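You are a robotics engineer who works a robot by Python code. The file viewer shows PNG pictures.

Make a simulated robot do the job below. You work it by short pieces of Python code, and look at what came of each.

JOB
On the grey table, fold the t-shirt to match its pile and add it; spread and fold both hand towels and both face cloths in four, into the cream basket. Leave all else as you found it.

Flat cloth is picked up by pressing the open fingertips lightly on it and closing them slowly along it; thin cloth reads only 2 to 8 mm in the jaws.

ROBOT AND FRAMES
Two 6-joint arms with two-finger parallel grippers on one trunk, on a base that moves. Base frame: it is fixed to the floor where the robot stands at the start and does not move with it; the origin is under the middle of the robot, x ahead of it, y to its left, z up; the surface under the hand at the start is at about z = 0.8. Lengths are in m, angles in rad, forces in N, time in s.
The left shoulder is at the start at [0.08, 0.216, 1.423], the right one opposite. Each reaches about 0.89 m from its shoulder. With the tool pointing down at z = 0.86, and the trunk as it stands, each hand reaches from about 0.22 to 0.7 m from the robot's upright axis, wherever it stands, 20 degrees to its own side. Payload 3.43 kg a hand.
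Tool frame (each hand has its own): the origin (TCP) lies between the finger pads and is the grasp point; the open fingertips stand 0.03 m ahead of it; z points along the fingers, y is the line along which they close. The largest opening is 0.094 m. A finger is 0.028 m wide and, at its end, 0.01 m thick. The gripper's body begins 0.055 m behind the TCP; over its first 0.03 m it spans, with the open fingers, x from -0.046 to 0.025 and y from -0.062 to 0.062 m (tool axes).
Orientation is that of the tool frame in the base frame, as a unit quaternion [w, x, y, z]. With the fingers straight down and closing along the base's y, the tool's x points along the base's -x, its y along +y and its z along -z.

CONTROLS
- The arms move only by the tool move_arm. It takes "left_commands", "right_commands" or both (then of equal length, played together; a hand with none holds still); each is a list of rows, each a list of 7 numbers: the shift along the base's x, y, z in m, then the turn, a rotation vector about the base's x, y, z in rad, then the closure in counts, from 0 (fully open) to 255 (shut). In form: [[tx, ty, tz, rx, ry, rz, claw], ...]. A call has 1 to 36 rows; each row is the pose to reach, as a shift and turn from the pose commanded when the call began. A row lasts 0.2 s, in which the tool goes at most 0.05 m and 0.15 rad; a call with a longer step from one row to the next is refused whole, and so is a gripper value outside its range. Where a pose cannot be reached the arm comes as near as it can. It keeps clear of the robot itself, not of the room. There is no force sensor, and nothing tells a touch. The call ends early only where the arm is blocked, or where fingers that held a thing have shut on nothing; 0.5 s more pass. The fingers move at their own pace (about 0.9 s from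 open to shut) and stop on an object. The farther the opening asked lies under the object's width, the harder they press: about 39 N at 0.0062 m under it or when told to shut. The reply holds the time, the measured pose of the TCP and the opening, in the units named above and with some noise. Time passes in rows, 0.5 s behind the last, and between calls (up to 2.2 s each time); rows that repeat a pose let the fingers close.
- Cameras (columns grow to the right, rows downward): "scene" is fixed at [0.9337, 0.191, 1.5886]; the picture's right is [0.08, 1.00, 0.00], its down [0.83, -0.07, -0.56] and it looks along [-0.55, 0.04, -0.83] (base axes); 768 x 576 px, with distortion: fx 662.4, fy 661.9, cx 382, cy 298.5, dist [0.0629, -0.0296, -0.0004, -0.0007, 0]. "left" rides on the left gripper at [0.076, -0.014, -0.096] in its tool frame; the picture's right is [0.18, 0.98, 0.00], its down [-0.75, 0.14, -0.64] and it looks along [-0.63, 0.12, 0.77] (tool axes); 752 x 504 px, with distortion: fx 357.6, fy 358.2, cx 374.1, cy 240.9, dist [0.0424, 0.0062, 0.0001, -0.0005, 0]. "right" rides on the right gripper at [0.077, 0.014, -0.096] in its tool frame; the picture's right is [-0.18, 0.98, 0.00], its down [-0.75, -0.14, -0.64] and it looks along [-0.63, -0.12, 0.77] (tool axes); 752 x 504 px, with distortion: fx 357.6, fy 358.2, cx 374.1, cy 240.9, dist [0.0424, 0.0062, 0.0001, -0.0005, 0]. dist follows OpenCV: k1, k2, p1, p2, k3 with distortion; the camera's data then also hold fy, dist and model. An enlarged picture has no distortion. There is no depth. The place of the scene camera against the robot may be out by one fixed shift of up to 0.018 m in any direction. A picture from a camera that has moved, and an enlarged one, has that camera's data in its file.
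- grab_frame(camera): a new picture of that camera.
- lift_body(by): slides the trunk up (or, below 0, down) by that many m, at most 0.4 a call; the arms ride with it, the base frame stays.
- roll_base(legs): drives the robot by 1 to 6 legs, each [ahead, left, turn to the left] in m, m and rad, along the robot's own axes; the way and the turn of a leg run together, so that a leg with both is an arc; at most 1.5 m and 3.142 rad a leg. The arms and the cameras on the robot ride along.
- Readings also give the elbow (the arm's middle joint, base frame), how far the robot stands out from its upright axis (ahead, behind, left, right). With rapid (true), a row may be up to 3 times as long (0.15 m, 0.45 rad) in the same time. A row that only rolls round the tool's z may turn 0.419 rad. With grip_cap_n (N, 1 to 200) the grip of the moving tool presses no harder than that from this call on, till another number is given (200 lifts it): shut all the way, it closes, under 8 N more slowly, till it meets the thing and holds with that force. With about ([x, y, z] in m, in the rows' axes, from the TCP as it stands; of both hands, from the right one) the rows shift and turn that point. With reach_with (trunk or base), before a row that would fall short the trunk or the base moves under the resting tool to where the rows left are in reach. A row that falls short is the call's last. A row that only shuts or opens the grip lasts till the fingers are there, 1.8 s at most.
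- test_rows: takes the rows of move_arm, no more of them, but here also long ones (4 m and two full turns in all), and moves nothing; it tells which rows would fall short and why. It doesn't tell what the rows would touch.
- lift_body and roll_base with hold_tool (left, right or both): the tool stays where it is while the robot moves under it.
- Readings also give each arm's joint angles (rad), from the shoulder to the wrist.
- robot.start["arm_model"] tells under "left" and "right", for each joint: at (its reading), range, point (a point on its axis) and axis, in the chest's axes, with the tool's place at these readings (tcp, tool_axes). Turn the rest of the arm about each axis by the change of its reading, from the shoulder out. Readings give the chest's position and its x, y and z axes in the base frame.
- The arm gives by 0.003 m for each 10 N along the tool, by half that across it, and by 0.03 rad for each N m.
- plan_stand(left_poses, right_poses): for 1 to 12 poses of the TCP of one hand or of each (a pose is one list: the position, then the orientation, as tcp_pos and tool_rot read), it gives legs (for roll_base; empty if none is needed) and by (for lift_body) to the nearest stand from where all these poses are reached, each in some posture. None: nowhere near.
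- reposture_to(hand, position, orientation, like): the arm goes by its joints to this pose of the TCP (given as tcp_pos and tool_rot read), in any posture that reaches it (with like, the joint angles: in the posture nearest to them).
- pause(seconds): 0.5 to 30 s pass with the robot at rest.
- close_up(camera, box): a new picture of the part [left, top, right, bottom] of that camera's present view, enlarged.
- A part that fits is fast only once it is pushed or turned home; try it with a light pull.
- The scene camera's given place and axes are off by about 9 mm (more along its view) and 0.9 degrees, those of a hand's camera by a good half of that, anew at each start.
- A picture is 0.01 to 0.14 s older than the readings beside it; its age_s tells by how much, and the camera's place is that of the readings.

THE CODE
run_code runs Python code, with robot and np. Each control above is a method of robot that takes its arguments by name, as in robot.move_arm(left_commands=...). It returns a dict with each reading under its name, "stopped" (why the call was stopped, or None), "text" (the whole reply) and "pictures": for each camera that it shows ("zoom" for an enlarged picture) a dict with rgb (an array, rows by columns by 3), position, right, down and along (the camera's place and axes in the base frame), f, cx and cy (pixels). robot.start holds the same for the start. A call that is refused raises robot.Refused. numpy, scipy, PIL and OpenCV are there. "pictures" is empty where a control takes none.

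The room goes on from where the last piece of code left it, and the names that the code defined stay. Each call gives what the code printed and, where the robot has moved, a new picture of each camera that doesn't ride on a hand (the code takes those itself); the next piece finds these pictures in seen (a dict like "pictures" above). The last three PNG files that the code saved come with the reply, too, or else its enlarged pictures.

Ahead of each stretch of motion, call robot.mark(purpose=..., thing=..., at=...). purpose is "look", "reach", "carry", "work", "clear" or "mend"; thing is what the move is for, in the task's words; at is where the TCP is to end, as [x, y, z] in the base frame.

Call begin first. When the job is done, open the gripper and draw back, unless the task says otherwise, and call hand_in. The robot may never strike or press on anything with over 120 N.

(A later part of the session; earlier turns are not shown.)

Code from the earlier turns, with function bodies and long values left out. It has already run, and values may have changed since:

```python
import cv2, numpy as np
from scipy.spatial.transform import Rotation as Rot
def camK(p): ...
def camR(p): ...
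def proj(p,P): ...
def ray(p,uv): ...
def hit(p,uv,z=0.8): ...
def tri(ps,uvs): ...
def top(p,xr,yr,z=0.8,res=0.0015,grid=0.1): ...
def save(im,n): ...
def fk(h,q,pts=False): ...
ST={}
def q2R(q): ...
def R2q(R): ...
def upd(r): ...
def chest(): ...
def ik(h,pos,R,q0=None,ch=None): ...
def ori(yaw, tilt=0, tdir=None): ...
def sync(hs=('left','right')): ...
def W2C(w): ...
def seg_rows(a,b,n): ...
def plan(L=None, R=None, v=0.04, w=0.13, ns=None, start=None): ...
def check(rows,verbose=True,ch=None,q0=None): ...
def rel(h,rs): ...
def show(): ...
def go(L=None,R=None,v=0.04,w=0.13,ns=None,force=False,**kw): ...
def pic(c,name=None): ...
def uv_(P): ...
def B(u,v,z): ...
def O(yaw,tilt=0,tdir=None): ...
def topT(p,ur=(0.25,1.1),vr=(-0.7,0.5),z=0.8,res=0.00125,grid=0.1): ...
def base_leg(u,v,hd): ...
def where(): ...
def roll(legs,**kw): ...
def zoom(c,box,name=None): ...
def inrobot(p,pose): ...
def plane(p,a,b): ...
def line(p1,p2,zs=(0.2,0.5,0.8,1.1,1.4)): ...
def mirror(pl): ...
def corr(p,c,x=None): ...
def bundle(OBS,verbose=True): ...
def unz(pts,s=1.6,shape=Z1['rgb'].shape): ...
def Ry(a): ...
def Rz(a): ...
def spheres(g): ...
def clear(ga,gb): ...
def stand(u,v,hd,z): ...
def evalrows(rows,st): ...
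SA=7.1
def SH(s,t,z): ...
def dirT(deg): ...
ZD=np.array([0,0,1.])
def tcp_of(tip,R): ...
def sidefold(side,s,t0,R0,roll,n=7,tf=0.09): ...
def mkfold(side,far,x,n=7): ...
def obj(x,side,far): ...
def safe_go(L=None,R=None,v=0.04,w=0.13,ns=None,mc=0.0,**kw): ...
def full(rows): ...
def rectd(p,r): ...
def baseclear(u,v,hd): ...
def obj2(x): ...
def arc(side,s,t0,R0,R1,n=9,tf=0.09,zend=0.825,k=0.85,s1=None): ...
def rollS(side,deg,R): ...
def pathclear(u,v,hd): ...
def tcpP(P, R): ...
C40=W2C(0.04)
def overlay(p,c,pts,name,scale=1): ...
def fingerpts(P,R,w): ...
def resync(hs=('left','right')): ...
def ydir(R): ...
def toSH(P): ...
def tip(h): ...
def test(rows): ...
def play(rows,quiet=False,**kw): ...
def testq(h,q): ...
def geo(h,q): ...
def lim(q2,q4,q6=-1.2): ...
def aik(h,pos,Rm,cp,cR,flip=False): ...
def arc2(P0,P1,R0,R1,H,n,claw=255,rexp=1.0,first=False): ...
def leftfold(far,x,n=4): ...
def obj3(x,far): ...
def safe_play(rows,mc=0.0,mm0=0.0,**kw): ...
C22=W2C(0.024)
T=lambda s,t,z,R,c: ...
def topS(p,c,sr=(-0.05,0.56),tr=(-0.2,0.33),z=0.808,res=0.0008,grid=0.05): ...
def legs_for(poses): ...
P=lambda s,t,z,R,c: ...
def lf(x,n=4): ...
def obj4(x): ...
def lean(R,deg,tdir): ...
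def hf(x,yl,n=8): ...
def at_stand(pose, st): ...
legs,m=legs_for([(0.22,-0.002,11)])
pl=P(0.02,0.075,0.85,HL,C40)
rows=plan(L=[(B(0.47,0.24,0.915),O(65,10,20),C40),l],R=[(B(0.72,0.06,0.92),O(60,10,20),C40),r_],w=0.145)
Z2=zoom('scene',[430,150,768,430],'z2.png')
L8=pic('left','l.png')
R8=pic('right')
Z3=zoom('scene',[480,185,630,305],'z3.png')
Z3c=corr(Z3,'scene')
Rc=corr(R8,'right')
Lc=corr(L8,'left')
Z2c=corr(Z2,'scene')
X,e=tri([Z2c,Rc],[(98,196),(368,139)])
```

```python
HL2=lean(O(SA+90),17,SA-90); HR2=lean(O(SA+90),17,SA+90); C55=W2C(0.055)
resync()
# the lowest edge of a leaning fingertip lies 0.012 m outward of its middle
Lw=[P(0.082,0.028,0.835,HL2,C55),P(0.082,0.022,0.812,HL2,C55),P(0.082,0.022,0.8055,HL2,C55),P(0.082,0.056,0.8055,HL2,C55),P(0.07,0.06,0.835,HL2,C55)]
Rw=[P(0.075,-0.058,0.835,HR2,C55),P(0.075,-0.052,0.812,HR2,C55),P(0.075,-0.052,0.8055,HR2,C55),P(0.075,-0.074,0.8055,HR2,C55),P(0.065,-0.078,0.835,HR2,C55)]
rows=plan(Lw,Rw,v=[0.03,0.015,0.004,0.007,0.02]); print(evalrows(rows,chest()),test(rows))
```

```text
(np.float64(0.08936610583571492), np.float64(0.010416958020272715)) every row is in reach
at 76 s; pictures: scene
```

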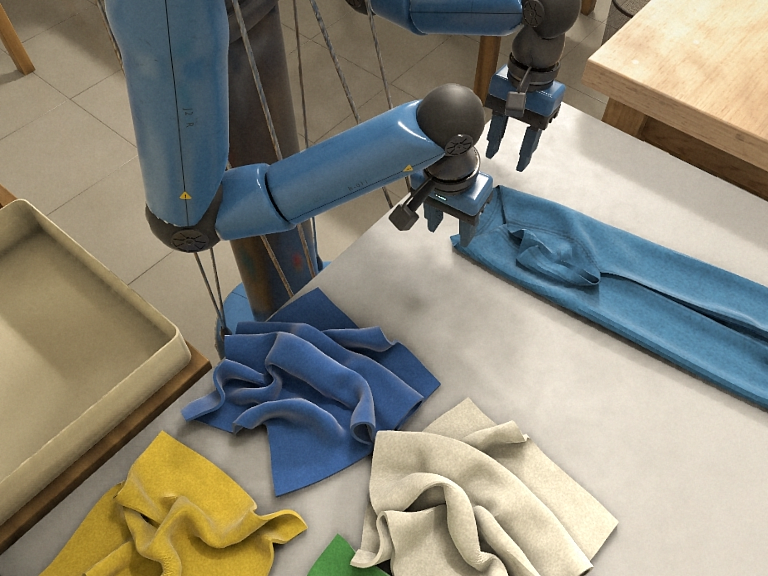

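```python
HL2=lean(O(SA+90),20,SA-90); HR2=lean(O(SA+90),19,SA+90)
Lw=[P(0.082,0.028,0.835,HL2,C55),P(0.082,0.022,0.812,HL2,C55),P(0.082,0.022,0.8055,HL2,C55),P(0.082,0.055,0.8055,HL2,C55),P(0.06,0.06,0.84,HL2,C40)]
Rw=[P(0.066,-0.058,0.835,HR2,C40),P(0.066,-0.051,0.812,HR2,C40),P(0.066,-0.051,0.8055,HR2,C40),P(0.066,-0.073,0.8055,HR2,C40),P(0.05,-0.08,0.84,HR2,C40)]
robot.mark(purpose='work',thing='t-shirt, widen the fold at the shoulders',at=list(Lw[3][0]))
safe_go(Lw,Rw,v=[0.03,0.015,0.004,0.007,0.02],mc=0.005)
Z2=zoom('scene',[430,150,768,430],'z2.png')
L8=pic('left'); R8=pic('right')
save(np.hstack([topS(Z2,'scene',tr=(-0.15,0.15),z=0.812),topS(R8,'right',tr=(-0.15,0.15),z=0.811),topS(L8,'left',tr=(-0.15,0.15),z=0.811)]),'t1.png')
```

```text
margin 0.09 clear 0.021 rows 15 every row is in reach
  left [0.2304 0.4807 0.8723] err [ 0.0021 -0.0005 -0.0003] w 0.0402 q [-0.098, -0.3, 0.0, 2.236, 0.372, -1.904, 1.731]
  right [0.3506 0.3745 0.8723] err [ 0.0022 -0.0005 -0.0003] w 0.0394 q [-0.494, -0.309, 0.0, 2.246, 0.286, -1.747, -0.934]
  t 79.3 chest [0.1566, 0.154, 1.3432] base [0.158, 0.1581, 0.976]
at 79 s; pictures: scene, z2.png, t1.png
```

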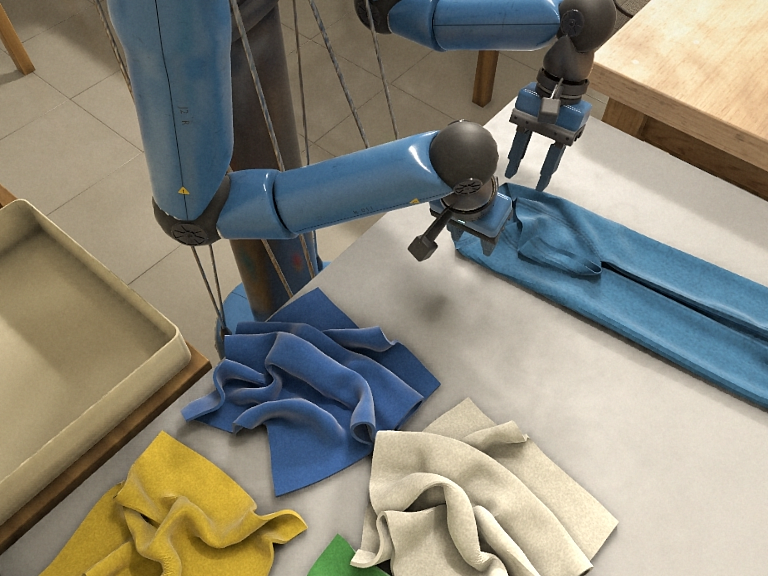

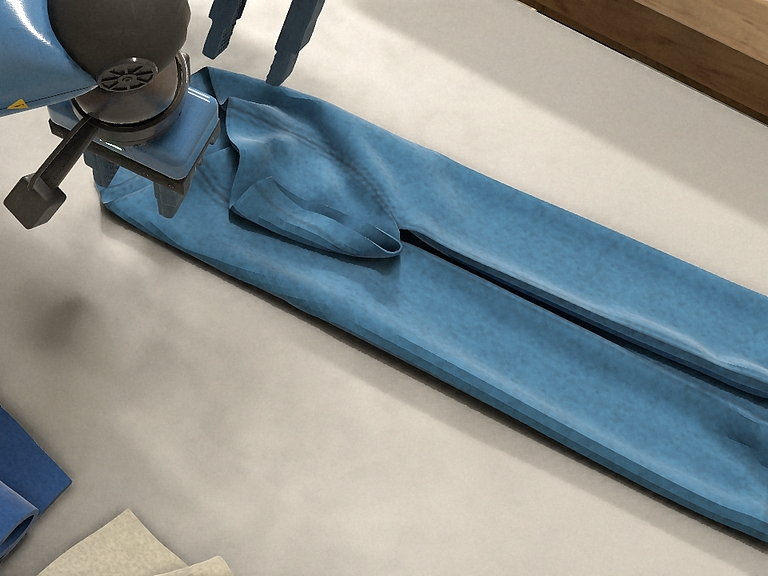

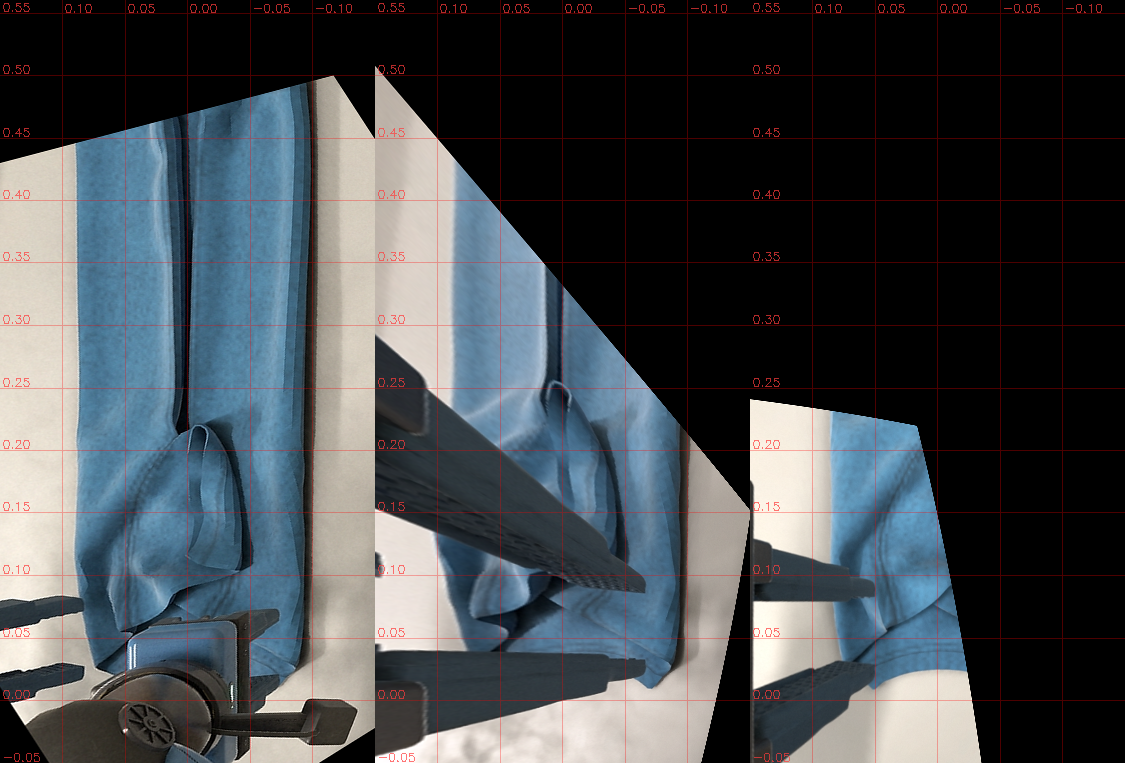

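```python
resync()
C36=W2C(0.036)
HLg=lean(lean(O(SA+90),14,SA-90),3,SA); HRg=lean(lean(O(SA+90),12,SA+90),3,SA)
tL,tR=0.048,-0.060
Lw=[P(0.046,tL,0.815,HLg,C36),P(0.046,tL,0.8025,HLg,C36),(None,None,C36),P(0.059,tL,0.8025,HLg,255),(None,None,255)]
Rw=[P(0.046,tR,0.815,HRg,C36),P(0.046,tR,0.8025,HRg,C36),(None,None,C36),P(0.059,tR,0.8025,HRg,255),(None,None,255)]
robot.mark(purpose='reach',thing='t-shirt, both shoulders',at=list(Lw[3][0]))
safe_go(Lw,Rw,v=[0.02,0.005,1,1,1],ns=[0,0,1,6,2],mc=0.005)
L7=pic('left','l.png'); R7=pic('right','r.png')
HL1=lean(lean(O(SA+90),14,SA-90),36,SA); HR1=lean(lean(O(SA+90),12,SA+90),36,SA)
rows={'left':arc2(tip('left'),SH(0.432,tL+0.002,0.842),HLg,HL1,0.165,18,rexp=0.6),'right':arc2(tip('right'),SH(0.432,tR-0.002,0.842),HRg,HR1,0.165,18,rexp=0.6)}
print(evalrows(rows,chest()),test(rows))
```

```text
margin 0.18 clear 0.022 rows 14 every row is in reach
  left [0.2384 0.4693 0.8362] err [-0.0002 -0.0007  0.0015] w 0.0062 q [-0.25, -0.347, 0.0, 2.175, 0.234, -1.73, 1.792]
  right [0.3337 0.3948 0.836 ] err [-0.0007 -0.0005  0.0015] w 0.0023 q [-0.667, -0.248, 0.0, 2.103, 0.122, -1.674, -0.822]
  t 82.1 chest [0.1561, 0.1531, 1.3432] base [0.158, 0.1581, 0.976]
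(np.float64(0.04470085536818491), np.float64(0.022093152524167072)) every row is in reach
at 82 s; pictures: scene, l.png, r.png
```

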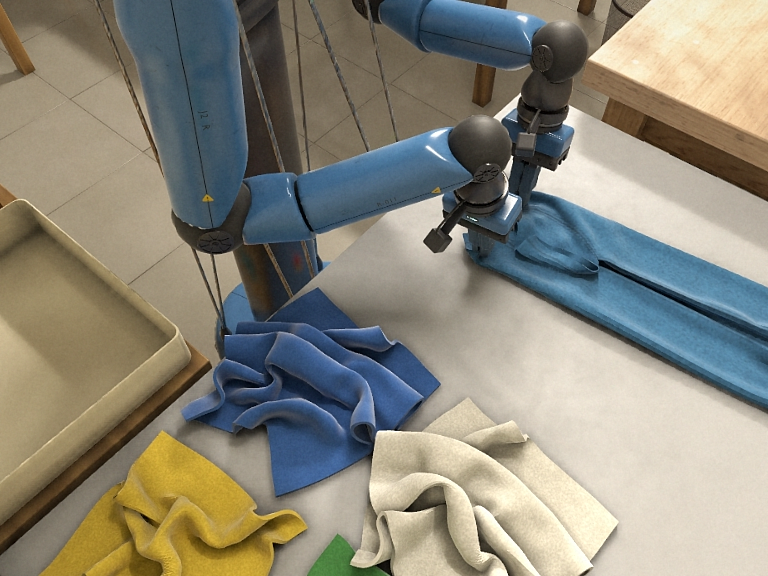

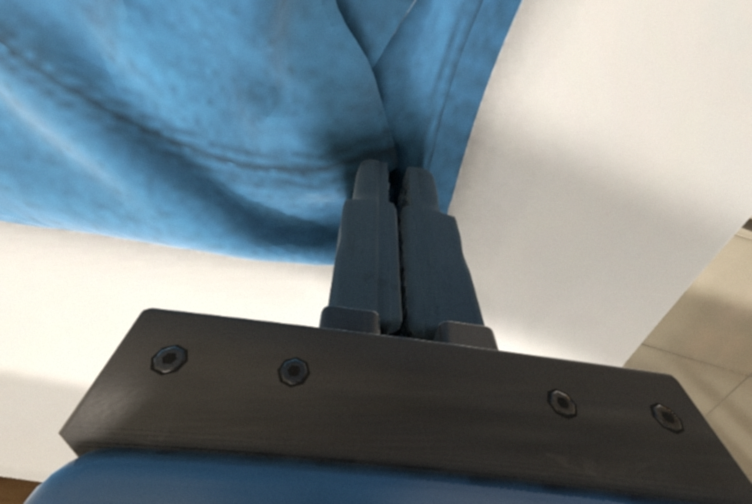

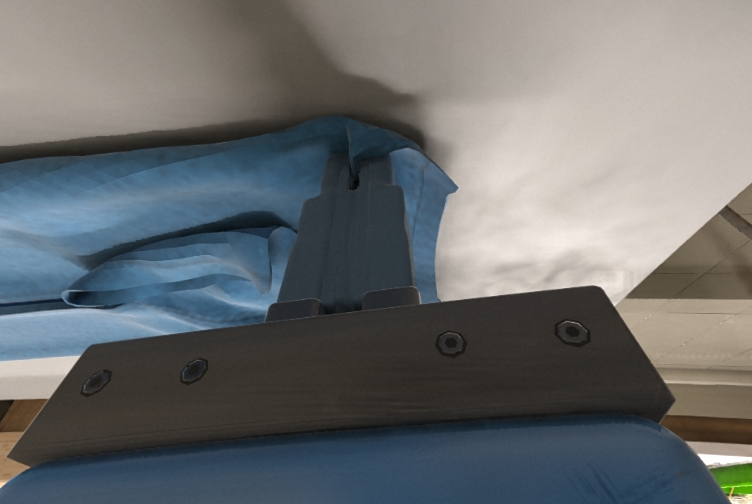

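```python
HL1=lean(lean(O(SA+90),14,SA-90),30,SA); HR1=lean(lean(O(SA+90),12,SA+90),30,SA)
rows={'left':arc2(tip('left'),SH(0.425,tL+0.006,0.848),HLg,HL1,0.16,18,rexp=0.5),'right':arc2(tip('right'),SH(0.425,tR-0.006,0.848),HRg,HR1,0.16,18,rexp=0.5)}
print(evalrows(rows,chest()),test(rows))
robot.mark(purpose='work',thing='t-shirt, fold collar end onto hem',at=list(rows['left'][-1][0]))
safe_play({h:rows[h][:11] for h in rows},mc=0.005)
L7=pic('left','l.png'); R7=pic('right','r.png')
```

```text
(np.float64(0.012120920443212224), np.float64(0.022143398939152206)) every row is in reach
margin 0.01 clear 0.022 rows 11 every row is in reach
  left [0.3789 0.6587 1.0112] err [-0.001   0.0006  0.0002] w 0.0043 q [-0.159, 0.271, 0.0, 2.049, 0.216, -1.874, 1.723]
  right [0.4816 0.5783 1.0114] err [-0.0004 -0.0001  0.0003] w 0.0023 q [-0.377, 0.291, 0.0, 2.025, 0.021, -1.852, -1.164]
  t 85.5 chest [0.1564, 0.1539, 1.3432] base [0.158, 0.1582, 0.976]
at 86 s; pictures: scene, l.png, r.png
```

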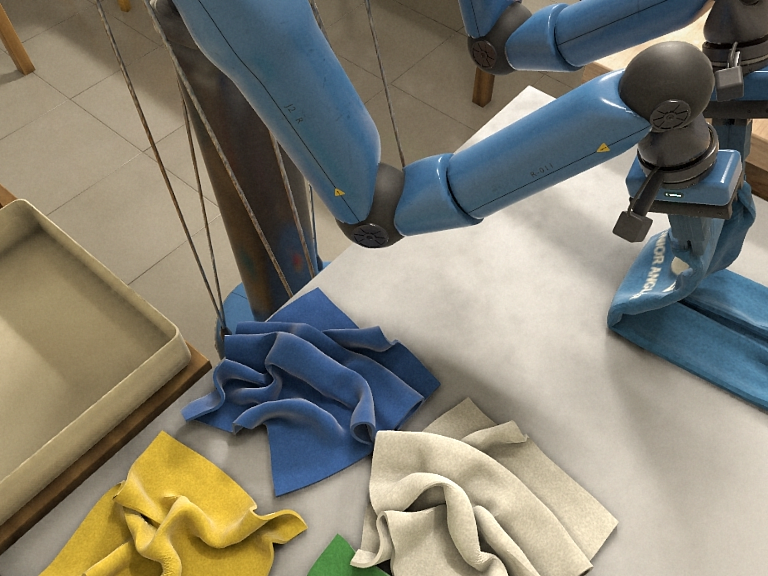

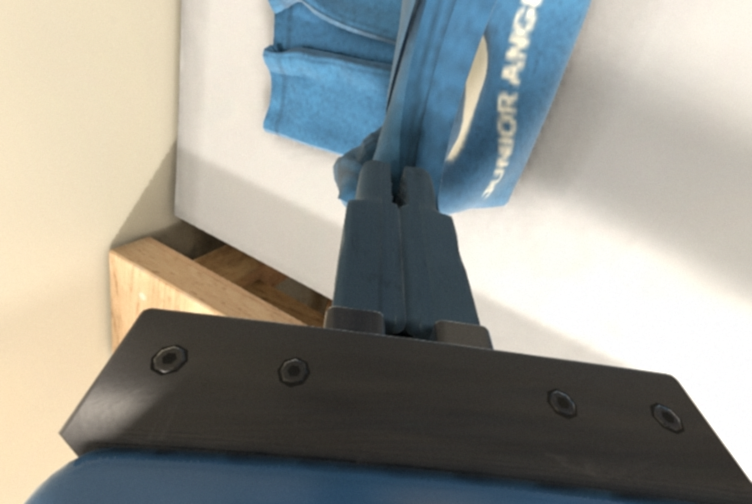

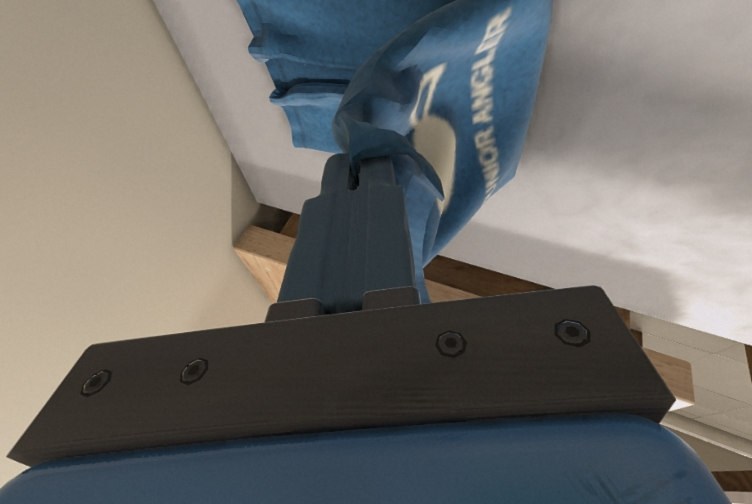

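```python
print('fold',toSH(hit(corr(seen['scene'],'scene'),[(608,320)],0.815)),toSH(hit(corr(L7,'left'),[(507,203),(590,0)],0.815)),'hem',toSH(hit(corr(L7,'left'),[(263,128),(263,52)],0.812)))
safe_play({h:rows[h][11:] for h in rows},mc=0.005)
L7=pic('left','l.png'); R7=pic('right','r.png')
Z2=zoom('scene',[560,220,768,440],'z2.png')
```

```text
fold [[ 0.2606 -0.0835]] [[ 0.2554  0.0881]
 [ 0.2513 -0.0499]] hem [[0.4994 0.0828]
 [0.5022 0.0159]]
margin 0.21 clear 0.030 rows 7 every row is in reach
  left [0.4501 0.7526 0.8735] err [-0.0005  0.0004  0.0003] w 0.0043 q [-0.138, 0.384, 0.0, 1.382, 0.22, -1.236, 1.559]
  right [0.5558 0.6705 0.8733] err [-0.0001  0.0004 -0.0001] w 0.0023 q [-0.286, 0.382, 0.0, 1.386, 0.035, -1.208, -1.278]
  t 87.8 chest [0.1568, 0.1543, 1.3432] base [0.158, 0.1582, 0.976]
at 88 s; pictures: scene, l.png, r.png, z2.png
```

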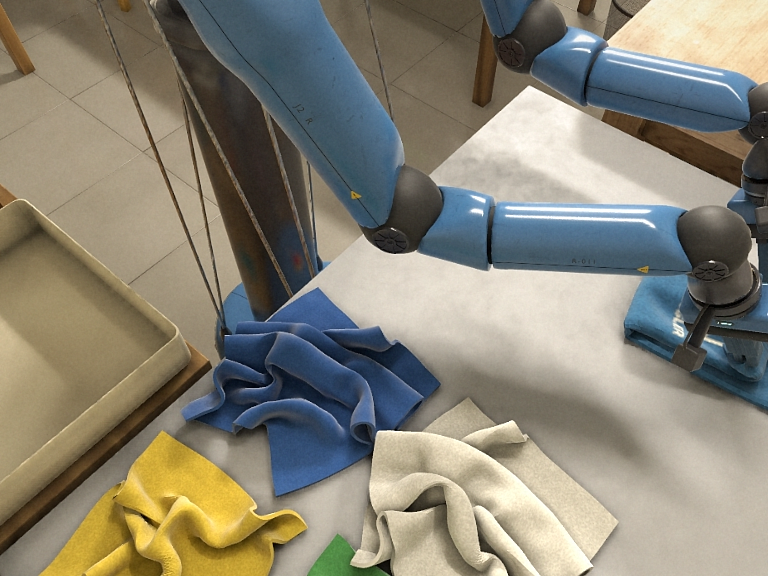

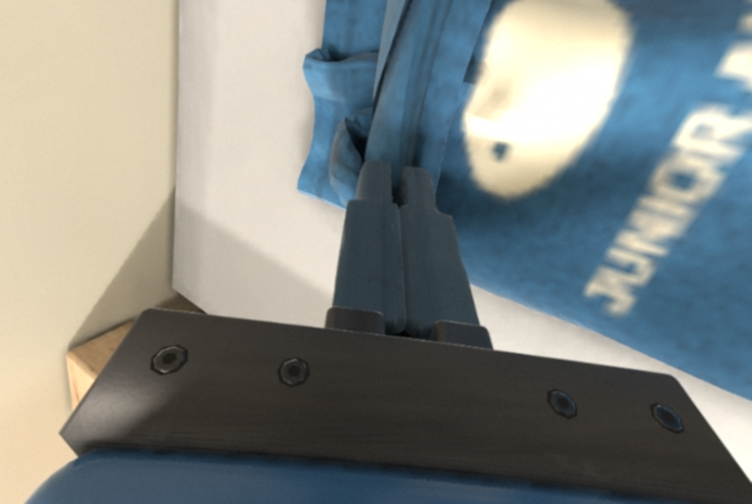

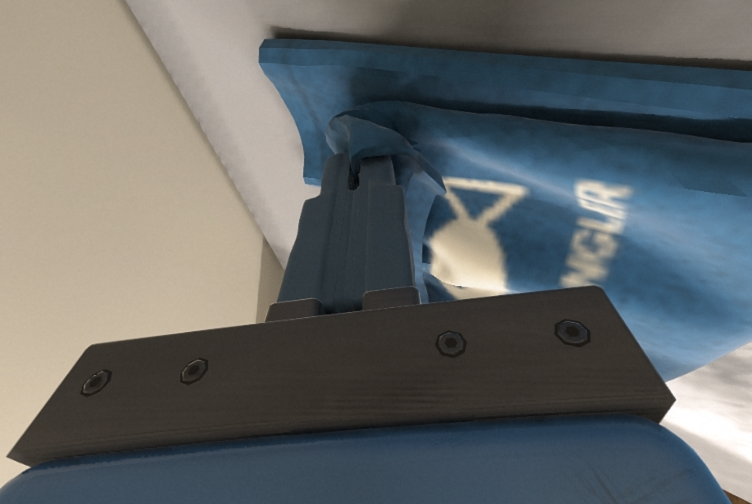

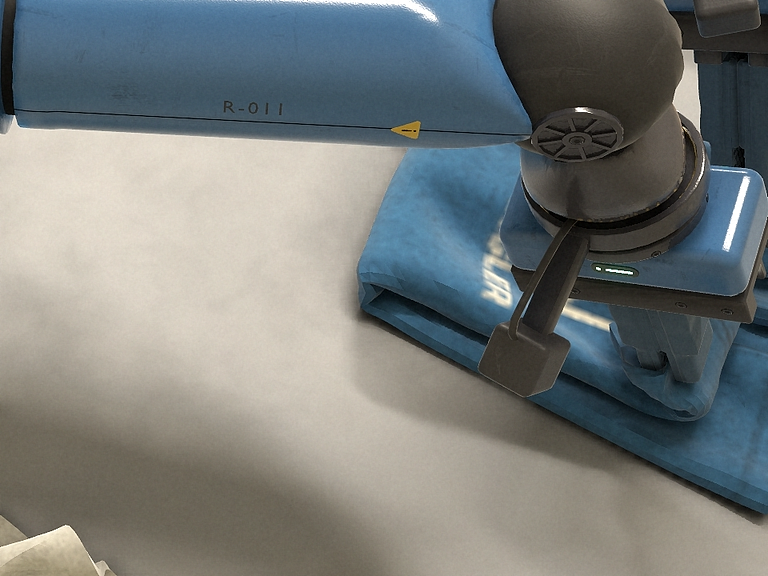

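```python
print('fold',toSH(hit(corr(Z2,'scene'),[(358,285),(405,150)],0.82)))
HL2=lean(lean(O(SA+90),14,SA-90),37,SA); HR2=lean(lean(O(SA+90),12,SA+90),37,SA)
Lw=[T(0.432,tL+0.006,0.852,HL1,W2C(0.018)),T(0.475,tL+0.006,0.853,HL2,W2C(0.018)),T(0.51,tL+0.01,0.865,HL2,W2C(0.018)),T(0.47,tL+0.03,0.93,HL1,W2C(0.018))]
Rw=[T(0.432,tR-0.006,0.852,HR1,W2C(0.018)),T(0.475,tR-0.006,0.853,HR2,W2C(0.018)),T(0.51,tR-0.01,0.865,HR2,W2C(0.018)),T(0.47,tR-0.03,0.93,HR1,W2C(0.018))]
robot.mark(purpose='clear',thing='t-shirt',at=list(Lw[-1][0]))
safe_go(Lw,Rw,v=[0.02,0.014,0.016,0.03],ns=[4,0,0,0],mc=0.005)
L7=pic('left','l.png'); R7=pic('right','r.png')
Z2=zoom('scene',[560,220,768,440],'z2.png')
```

```text
fold [[ 0.2839 -0.0887]
 [ 0.2731  0.0057]]
margin 0.52 clear 0.032 rows 13 every row is in reach
  left [0.4583 0.8029 0.9549] err [-0.001   0.0005 -0.0003] w 0.0175 q [-0.086, 0.55, 0.0, 1.37, 0.239, -1.395, 1.545]
  right [0.6027 0.6904 0.955 ] err [ 0.0002 -0.0005 -0.0004] w 0.0183 q [-0.215, 0.525, 0.0, 1.417, 0.066, -1.382, -1.344]
  t 91.0 chest [0.1566, 0.1541, 1.3431] base [0.158, 0.1581, 0.976]
at 92 s; pictures: scene, l.png, r.png, z2.png
```

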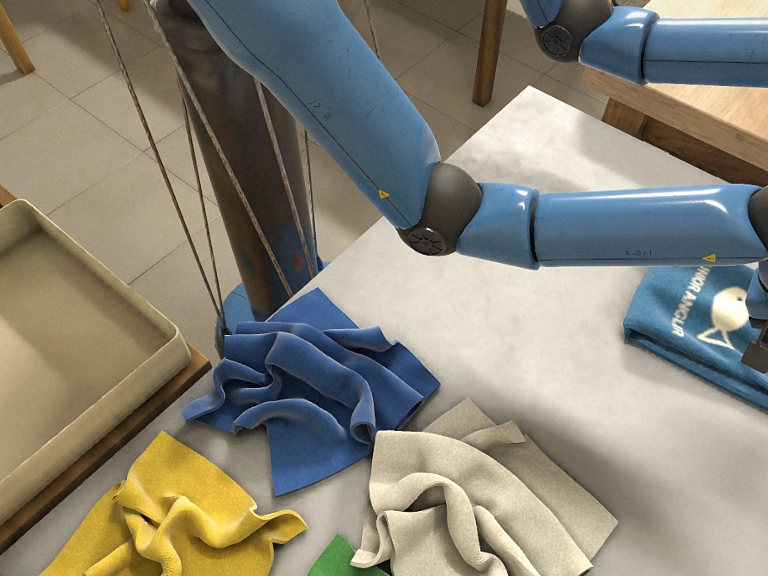

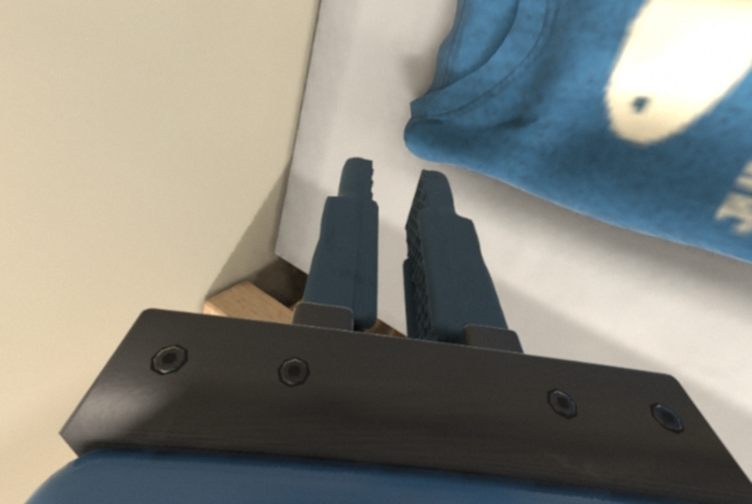

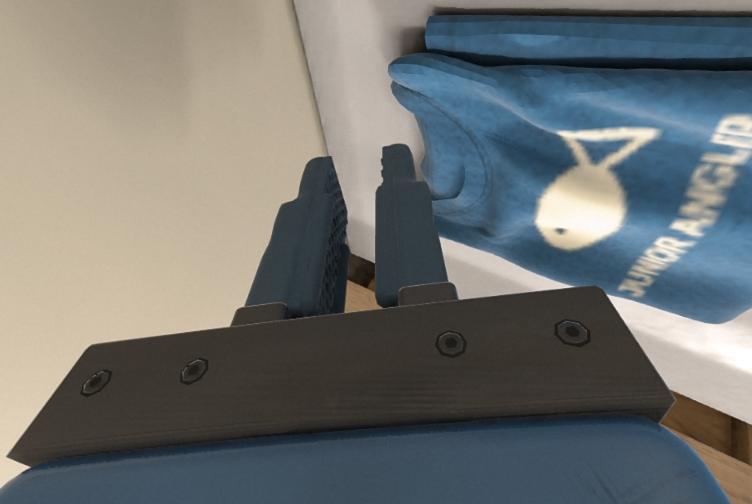

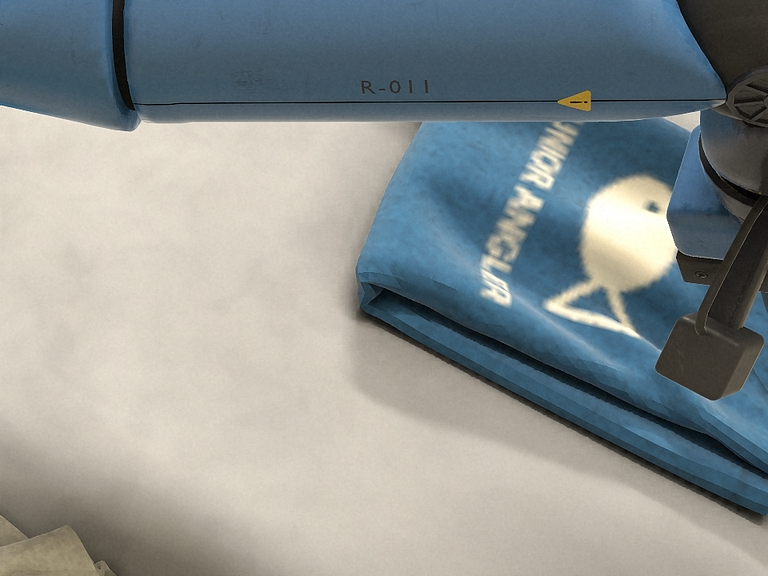

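```python
Z2c=corr(Z2,'scene'); Rc=corr(R7,'right'); Lc=corr(L7,'left')
X,e=tri([Lc,Rc],[(640,104),(561,232)]); print('eye',toSH(X),X[2],e)
X,e=tri([Z2c,Rc],[(654,207),(561,232)]); print('eye',toSH(X),X[2],e)
X,e=tri([Z2c,Rc],[(548,306),(660,130)]); print('tail',toSH(X),X[2],e)
X,e=tri([Z2c,Rc],[(637,335),(560,132)]); print('tail',toSH(X),X[2],e)
X,e=tri([Z2c,Rc],[(497,298),(745,120)]); print('R',toSH(X),X[2],e)
Zr=zoom('right',[370,0,752,256],'z1.png')
save(np.hstack([topS(Z2,'scene',sr=(0.22,0.58),tr=(-0.15,0.15),z=0.83),topS(R7,'right',sr=(0.22,0.58),tr=(-0.15,0.15),z=0.83),topS(L7,'left',sr=(0.22,0.58),tr=(-0.15,0.15),z=0.83)]),'t1.png')
```

```text
eye [[0.3928 0.03  ]] 0.8312054760188913 [0.0011918943716889942, 0.001191894371688861]
eye [[0.3943 0.0322]] 0.8297246880391501 [0.0005445402529717291, 0.0005445402529715013]
tail [[ 0.369  -0.0524]] 0.8237670273680774 [0.0011493353363784353, 0.001149335336378247]
tail [[ 0.4122 -0.0427]] 0.8214665899575266 [0.0010034187613717572, 0.0010034187613717797]
R [[ 0.3451 -0.0666]] 0.8306770060486612 [0.000639291922252104, 0.0006392919222524122]
at 92 s; pictures: z1.png, t1.png
```

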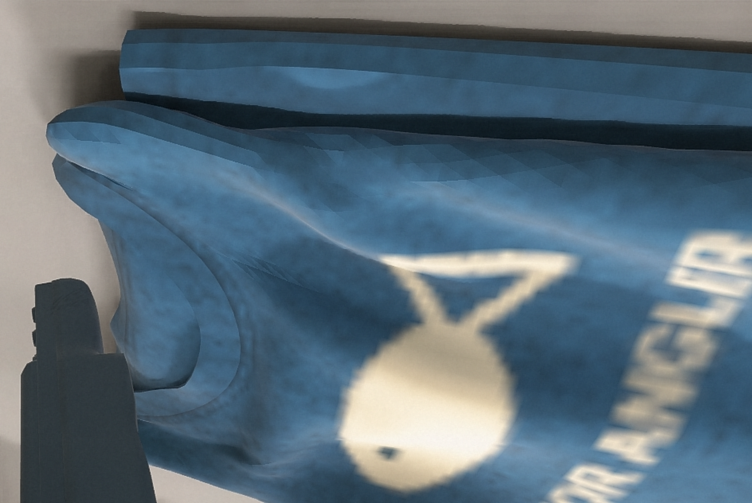

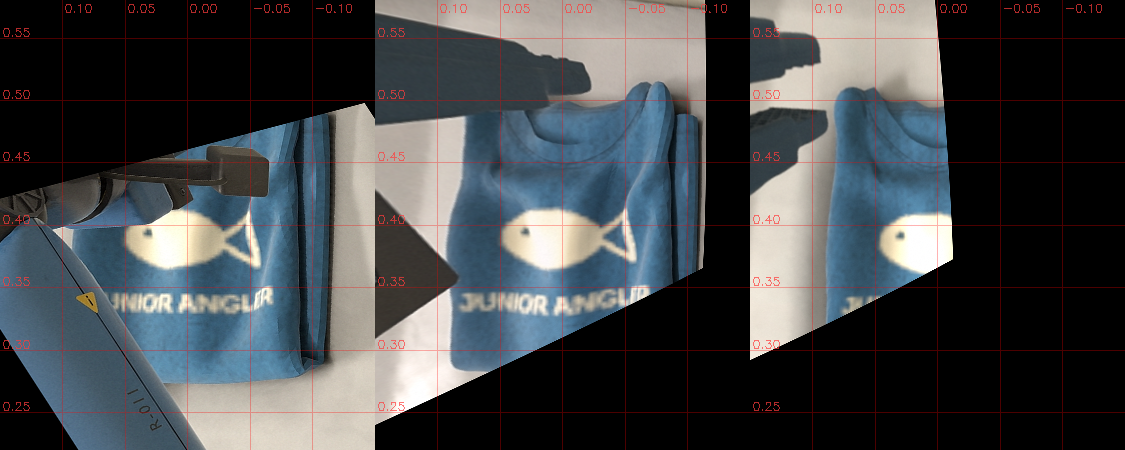

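```python
resync()
HG=lean(O(SA+90,24),4,SA); C52=W2C(0.052)
gp=SH(0.296,-0.012,0.806)
# check the placing poses first
for zt in(1.42,1.47,1.5):
    st=stand(0.2,0.82,0,zt); Hp=Rot.from_euler('z',-102,degrees=True)*HG
    print(zt,[round(aik('left',tcp_of(B(u,v,z),Hp),Hp.as_matrix(),*st)[1],2) for u,v,z in((0.885,1.0,1.2),(0.885,0.96,1.15),(0.895,1.08,1.04),(0.905,1.17,0.935),(0.905,1.2,0.94))])
Lw=[P(0.35,0.02,0.90,lean(O(SA+90,5),15,SA),C52),P(0.296,-0.012,0.85,HG,C52)]
Rw=[(B(0.78,-0.1,0.98),O(65,22,10),C22),(B(0.62,-0.2,0.97),O(25,20,5),C40)]
robot.mark(purpose='reach',thing='folded t-shirt, middle of its folded edge',at=list(tcpP(gp,HG)))
safe_go(Lw,Rw,mc=0.015,w=0.14)
L5=pic('left'); overlay(L5,'left',fingerpts(gp+ZD*0.02,HG,0.052),'l.png')
```

```text
1.42 [np.float64(-0.04), np.float64(0.08), np.float64(0.34), np.float64(0.66), np.float64(0.66)]
1.47 [np.float64(0.07), np.float64(0.19), np.float64(0.47), np.float64(0.54), np.float64(0.49)]
1.5 [np.float64(0.14), np.float64(0.27), np.float64(0.56), np.float64(0.39), np.float64(0.34)]
margin 0.03 clear 0.077 rows 11 every row is in reach
  left [0.4468 0.6077 0.8831] err [ 0.0002 -0.0002  0.0005] w 0.0519 q [-0.574, 0.492, 0.0, 1.286, -0.422, -1.897, 1.981]
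  right [0.5792 0.2975 0.9704] err [-0.0006  0.0005  0.0004] w 0.0406 q [0.225, -0.25, 0.0, 2.534, 0.045, -1.936, -0.449]
  t 94.6 chest [0.1567, 0.1546, 1.3432] base [0.158, 0.1582, 0.976]
at 95 s; pictures: scene, l.png
```

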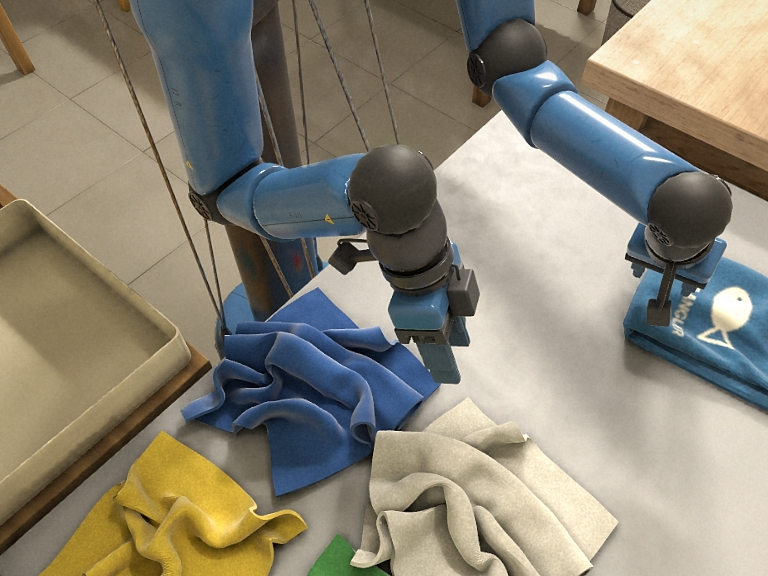

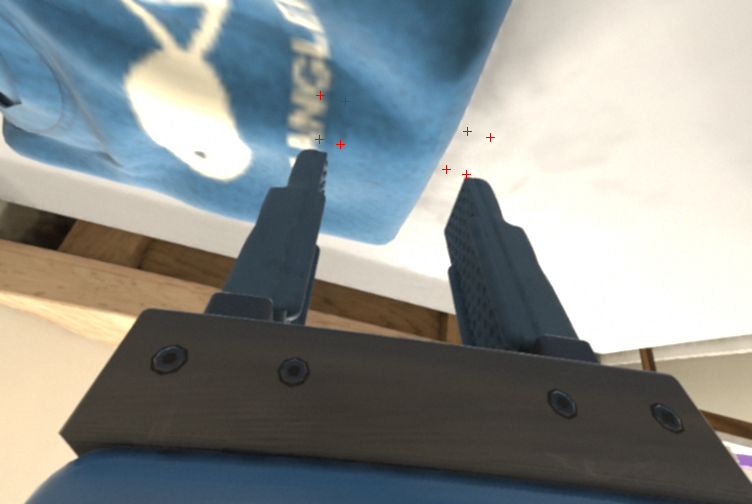

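```python
tg=0.003
safe_go(L=[P(0.294,tg,0.838,HG,C52),P(0.294,tg,0.815,HG,C52),P(0.294,tg,0.8055,HG,C52)],v=[0.02,0.012,0.005])
L7=pic('left','l0.png')
safe_go(L=[P(0.311,tg,0.8062,HG,255),(None,None,255)],ns=[7,2])
L7=pic('left','l.png')
Z2=zoom('scene',[560,220,768,440],'z2.png')
```

```text
margin 0.03 clear 0.176 rows 5 every row is in reach
  left [0.4335 0.6157 0.8393] err [-0.      0.0002  0.0012] w 0.0519 q [-0.55, 0.459, 0.0, 1.201, -0.412, -1.778, 2.007]
  right [0.579  0.2973 0.9705] err [-0.0008  0.0003  0.0005] w 0.0406 q [0.223, -0.248, 0.0, 2.534, 0.045, -1.937, -0.45]
  t 95.9 chest [0.1564, 0.1539, 1.3432] base [0.158, 0.1582, 0.976]
margin 0.04 clear 0.177 rows 9 every row is in reach
  left [0.4447 0.6281 0.8406] err [ 0.0007 -0.0008  0.0018] w 0.0074 q [-0.536, 0.515, 0.0, 1.114, -0.412, -1.749, 2.009]
  right [0.5789 0.2968 0.9705] err [-0.0009 -0.0002  0.0005] w 0.0406 q [0.223, -0.248, 0.0, 2.534, 0.045, -1.937, -0.45]
  t 98.5 chest [0.1563, 0.1534, 1.3432] base [0.158, 0.1581, 0.976]
at 99 s; pictures: scene, l0.png, l.png, z2.png
```

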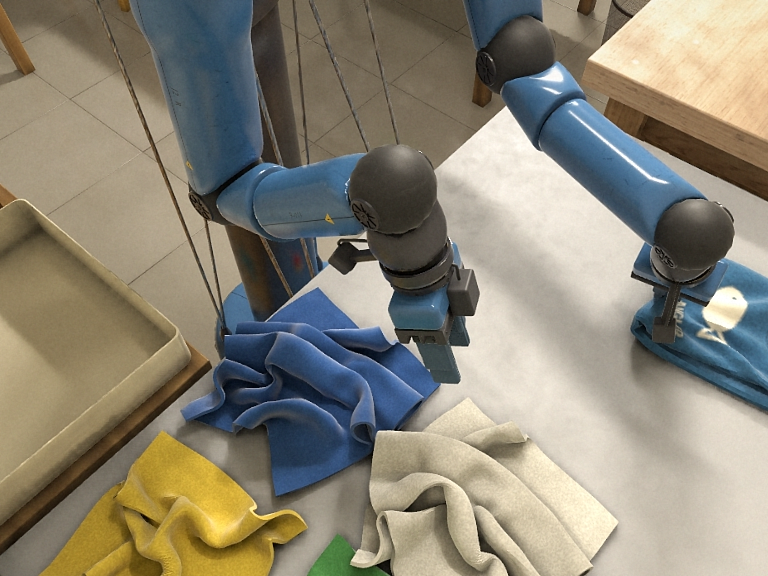

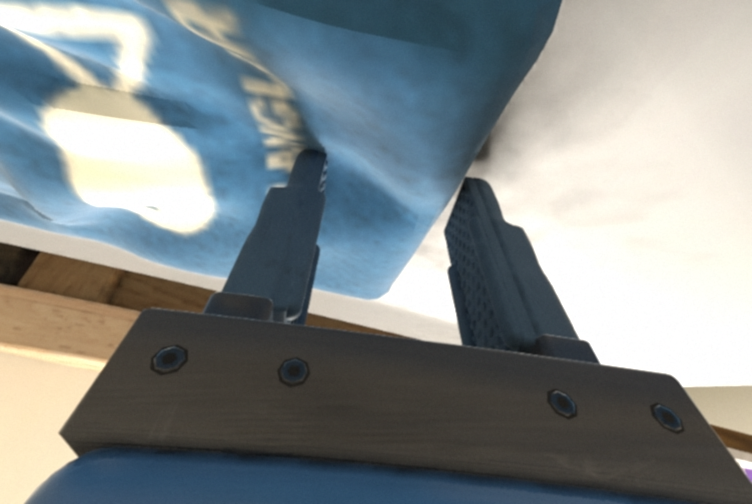

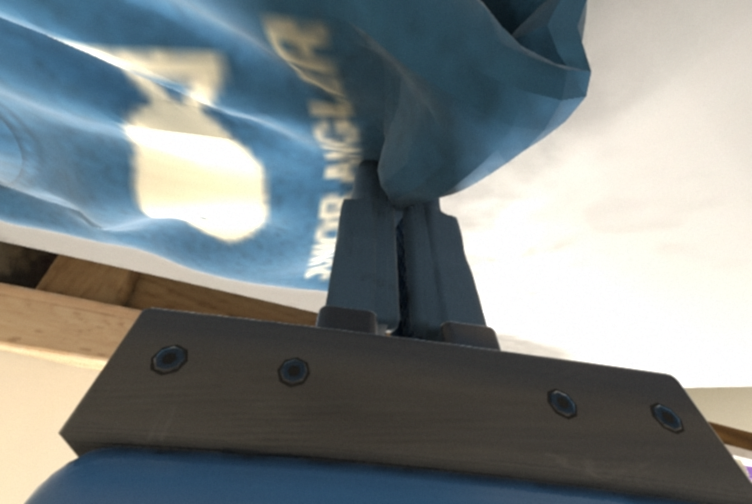

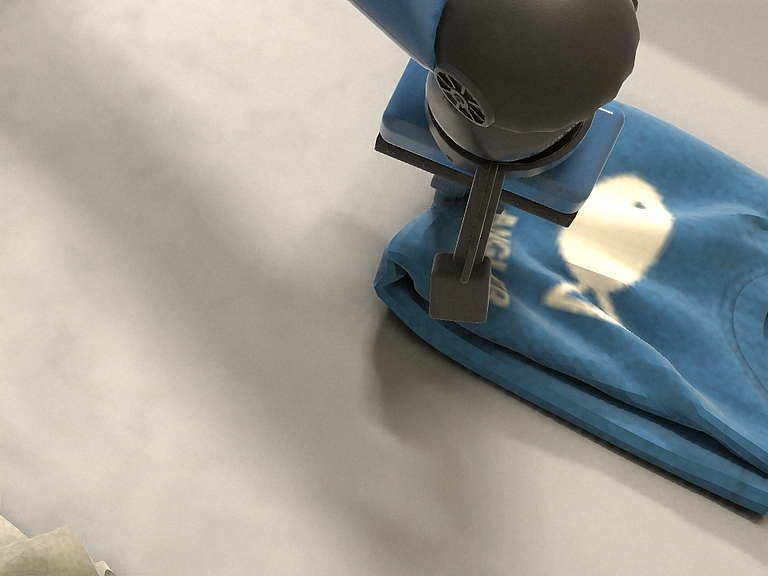

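```python
robot.mark(purpose='carry',thing='folded t-shirt to its pile',at=list(B(0.905,1.17,0.96)))
r=robot.lift_body(by=0.157); upd(r); sync(); show(); print(r['stopped'])
L7=pic('left','l.png'); R7=pic('right','r.png')
Z2=zoom('scene',[560,160,768,420],'z2.png')
```

```text
left [0.4443 0.6291 0.9957] err [0. 0. 0.] w 0.007 q [-0.534, 0.513, 0.0, 1.112, -0.41, -1.745, 2.009]
  right [0.5797 0.2971 1.1268] err [0. 0. 0.] w 0.0406 q [0.225, -0.25, 0.0, 2.532, 0.045, -1.936, -0.452]
  t 101.0 chest [0.1569, 0.1541, 1.5001] base [0.158, 0.1581, 0.976]
None
at 101 s; pictures: scene, l.png, r.png, z2.png
```

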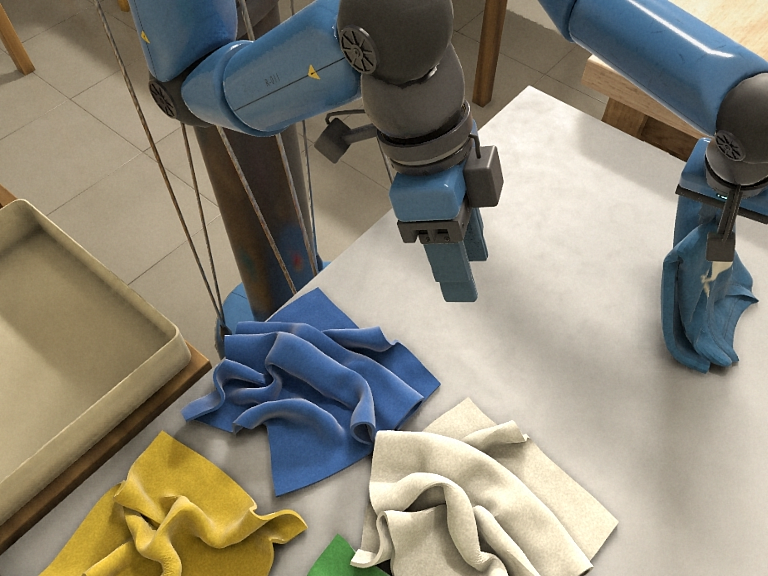

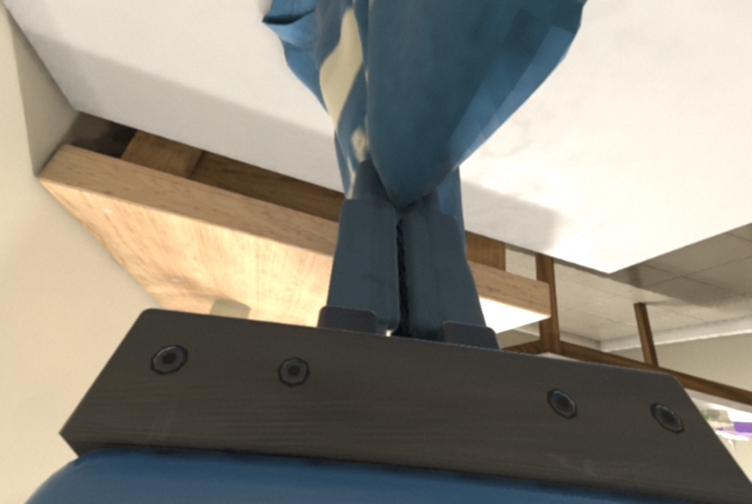

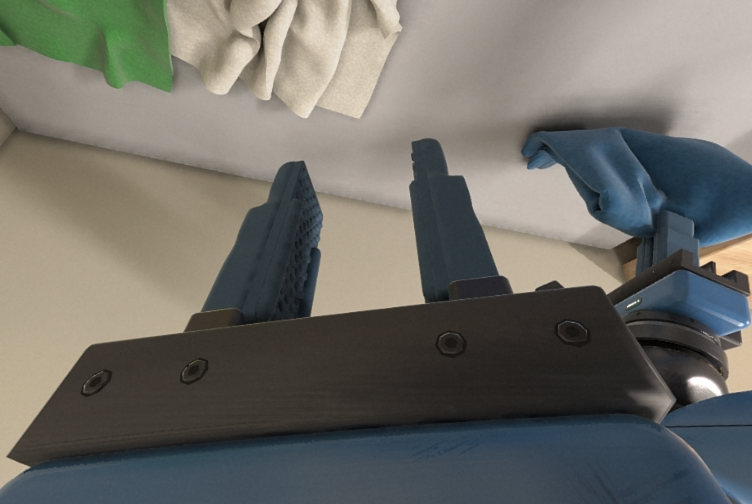

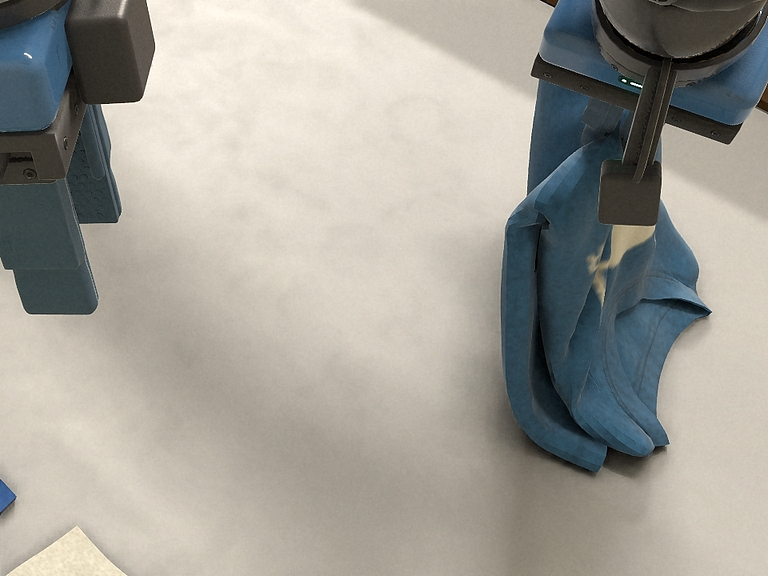

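```python
st=stand(0.2,0.82,0,1.5)
Hp=Rot.from_euler('z',-102,degrees=True)*HG
pl=at_stand((tcp_of(B(0.885,1.03,1.20),Hp),Hp,255),st)
Hr=O(48,24,30); pr=at_stand((B(0.66,0.70,1.17),Hr,C40),st)
print(uv_(pl[0]),uv_(pr[0]))
Hm=lean(Rot.from_euler('z',-4,degrees=True)*HG,3,0)
Hm2=Rot.from_euler('z',-50,degrees=True)*HG
rows=plan(L=[(tcp_of(SH(0.35,0.03,1.05),Hm),Hm,255),(tcp_of(B(0.83,0.24,1.13),Hm2),Hm2,255),pl],R=[None,None,pr],v=0.035,w=0.13)
legs,m=legs_for([(0.05,0.09,3),(0.03,0.72,0),(0.2,0.82,0)]); print(m,legs)
print(evalrows(rows,chest()),test(rows))
```

```text
[[0.8404 0.3343 1.2272]] [[ 0.6941 -0.0329  1.1699]]
0.02500000000000016 [[-0.15766881880777955, 0.1119344866582104, -0.13765778936677503], [-0.0035020690985621537, 0.6303796604677028, -0.05235987755982989], [0.17, 0.09999999999999998, 0.0]]
(np.float64(-0.01101789769501238), np.float64(0.19067399349033418)) every row is in reach
at 101 s; pictures: scene
```

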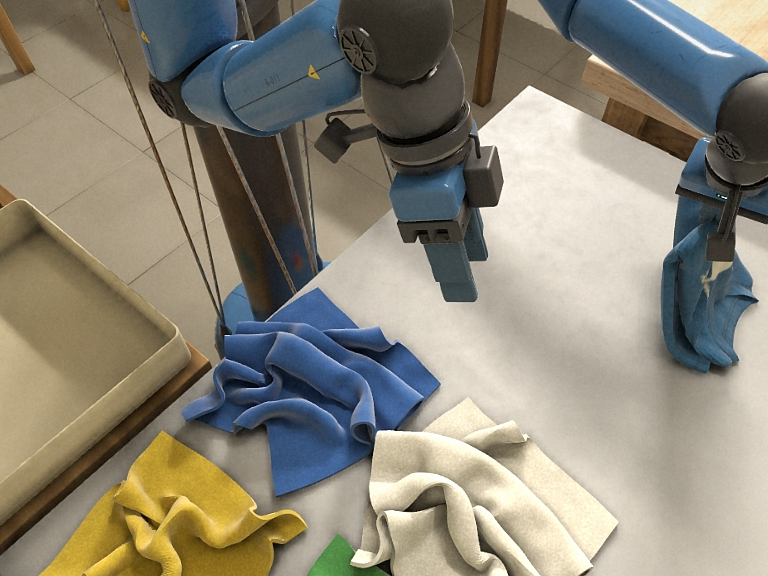

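```python
ok=safe_play(rows,mc=0.02)
R7=pic('right','r0.png')
assert ok and ST['left_width']>0.004
legs,m=legs_for([(0.05,0.09,3),(0.03,0.72,0),(0.2,0.82,0)])
r=roll(legs); show()
L7=pic('left','l.png'); R7=pic('right','r.png')
```

```text
margin -0.01 clear 0.191 rows 16 every row is in reach
  left [0.3575 0.8301 1.2278] err [-0.0004 -0.0005  0.0006] w 0.0066 q [0.031, 0.646, 0.0, 1.646, 0.11, -1.878, -0.045]
  right [0.5134 0.4681 1.1693] err [-0.0007  0.0006 -0.0006] w 0.0406 q [-0.178, 0.101, 0.0, 2.314, 0.15, -2.009, -0.564]
  t 105.2 chest [0.1567, 0.1537, 1.5002] base [0.158, 0.1582, 0.976]
stopped stopped in leg 3: the robot was blocked (the scanner: something stands in an arm's way); the commanded pose is now the measured one
base uv [0.184  0.8142 1.5002] hd 0.08102919150785937 out [0.7, 0.4, 0.36, 0.34] L [0.8564 1.0283 1.2278] R [0.6445 0.6955 1.1694]
  left [-0.1215  1.3327  1.2278] err [0. 0. 0.] w 0.0066 q [0.033, 0.644, 0.0, 1.646, 0.113, -1.876, -0.051]
  right [-0.0361  0.9475  1.1694] err [0. 0. 0.] w 0.0406 q [-0.176, 0.099, 0.0, 2.316, 0.15, -2.007, -0.564]
  t 117.9 chest [-0.4456, 0.7058, 1.5002] base [-0.4464, 0.7104, 0.785]
at 118 s; pictures: scene, r0.png, l.png, r.png
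```

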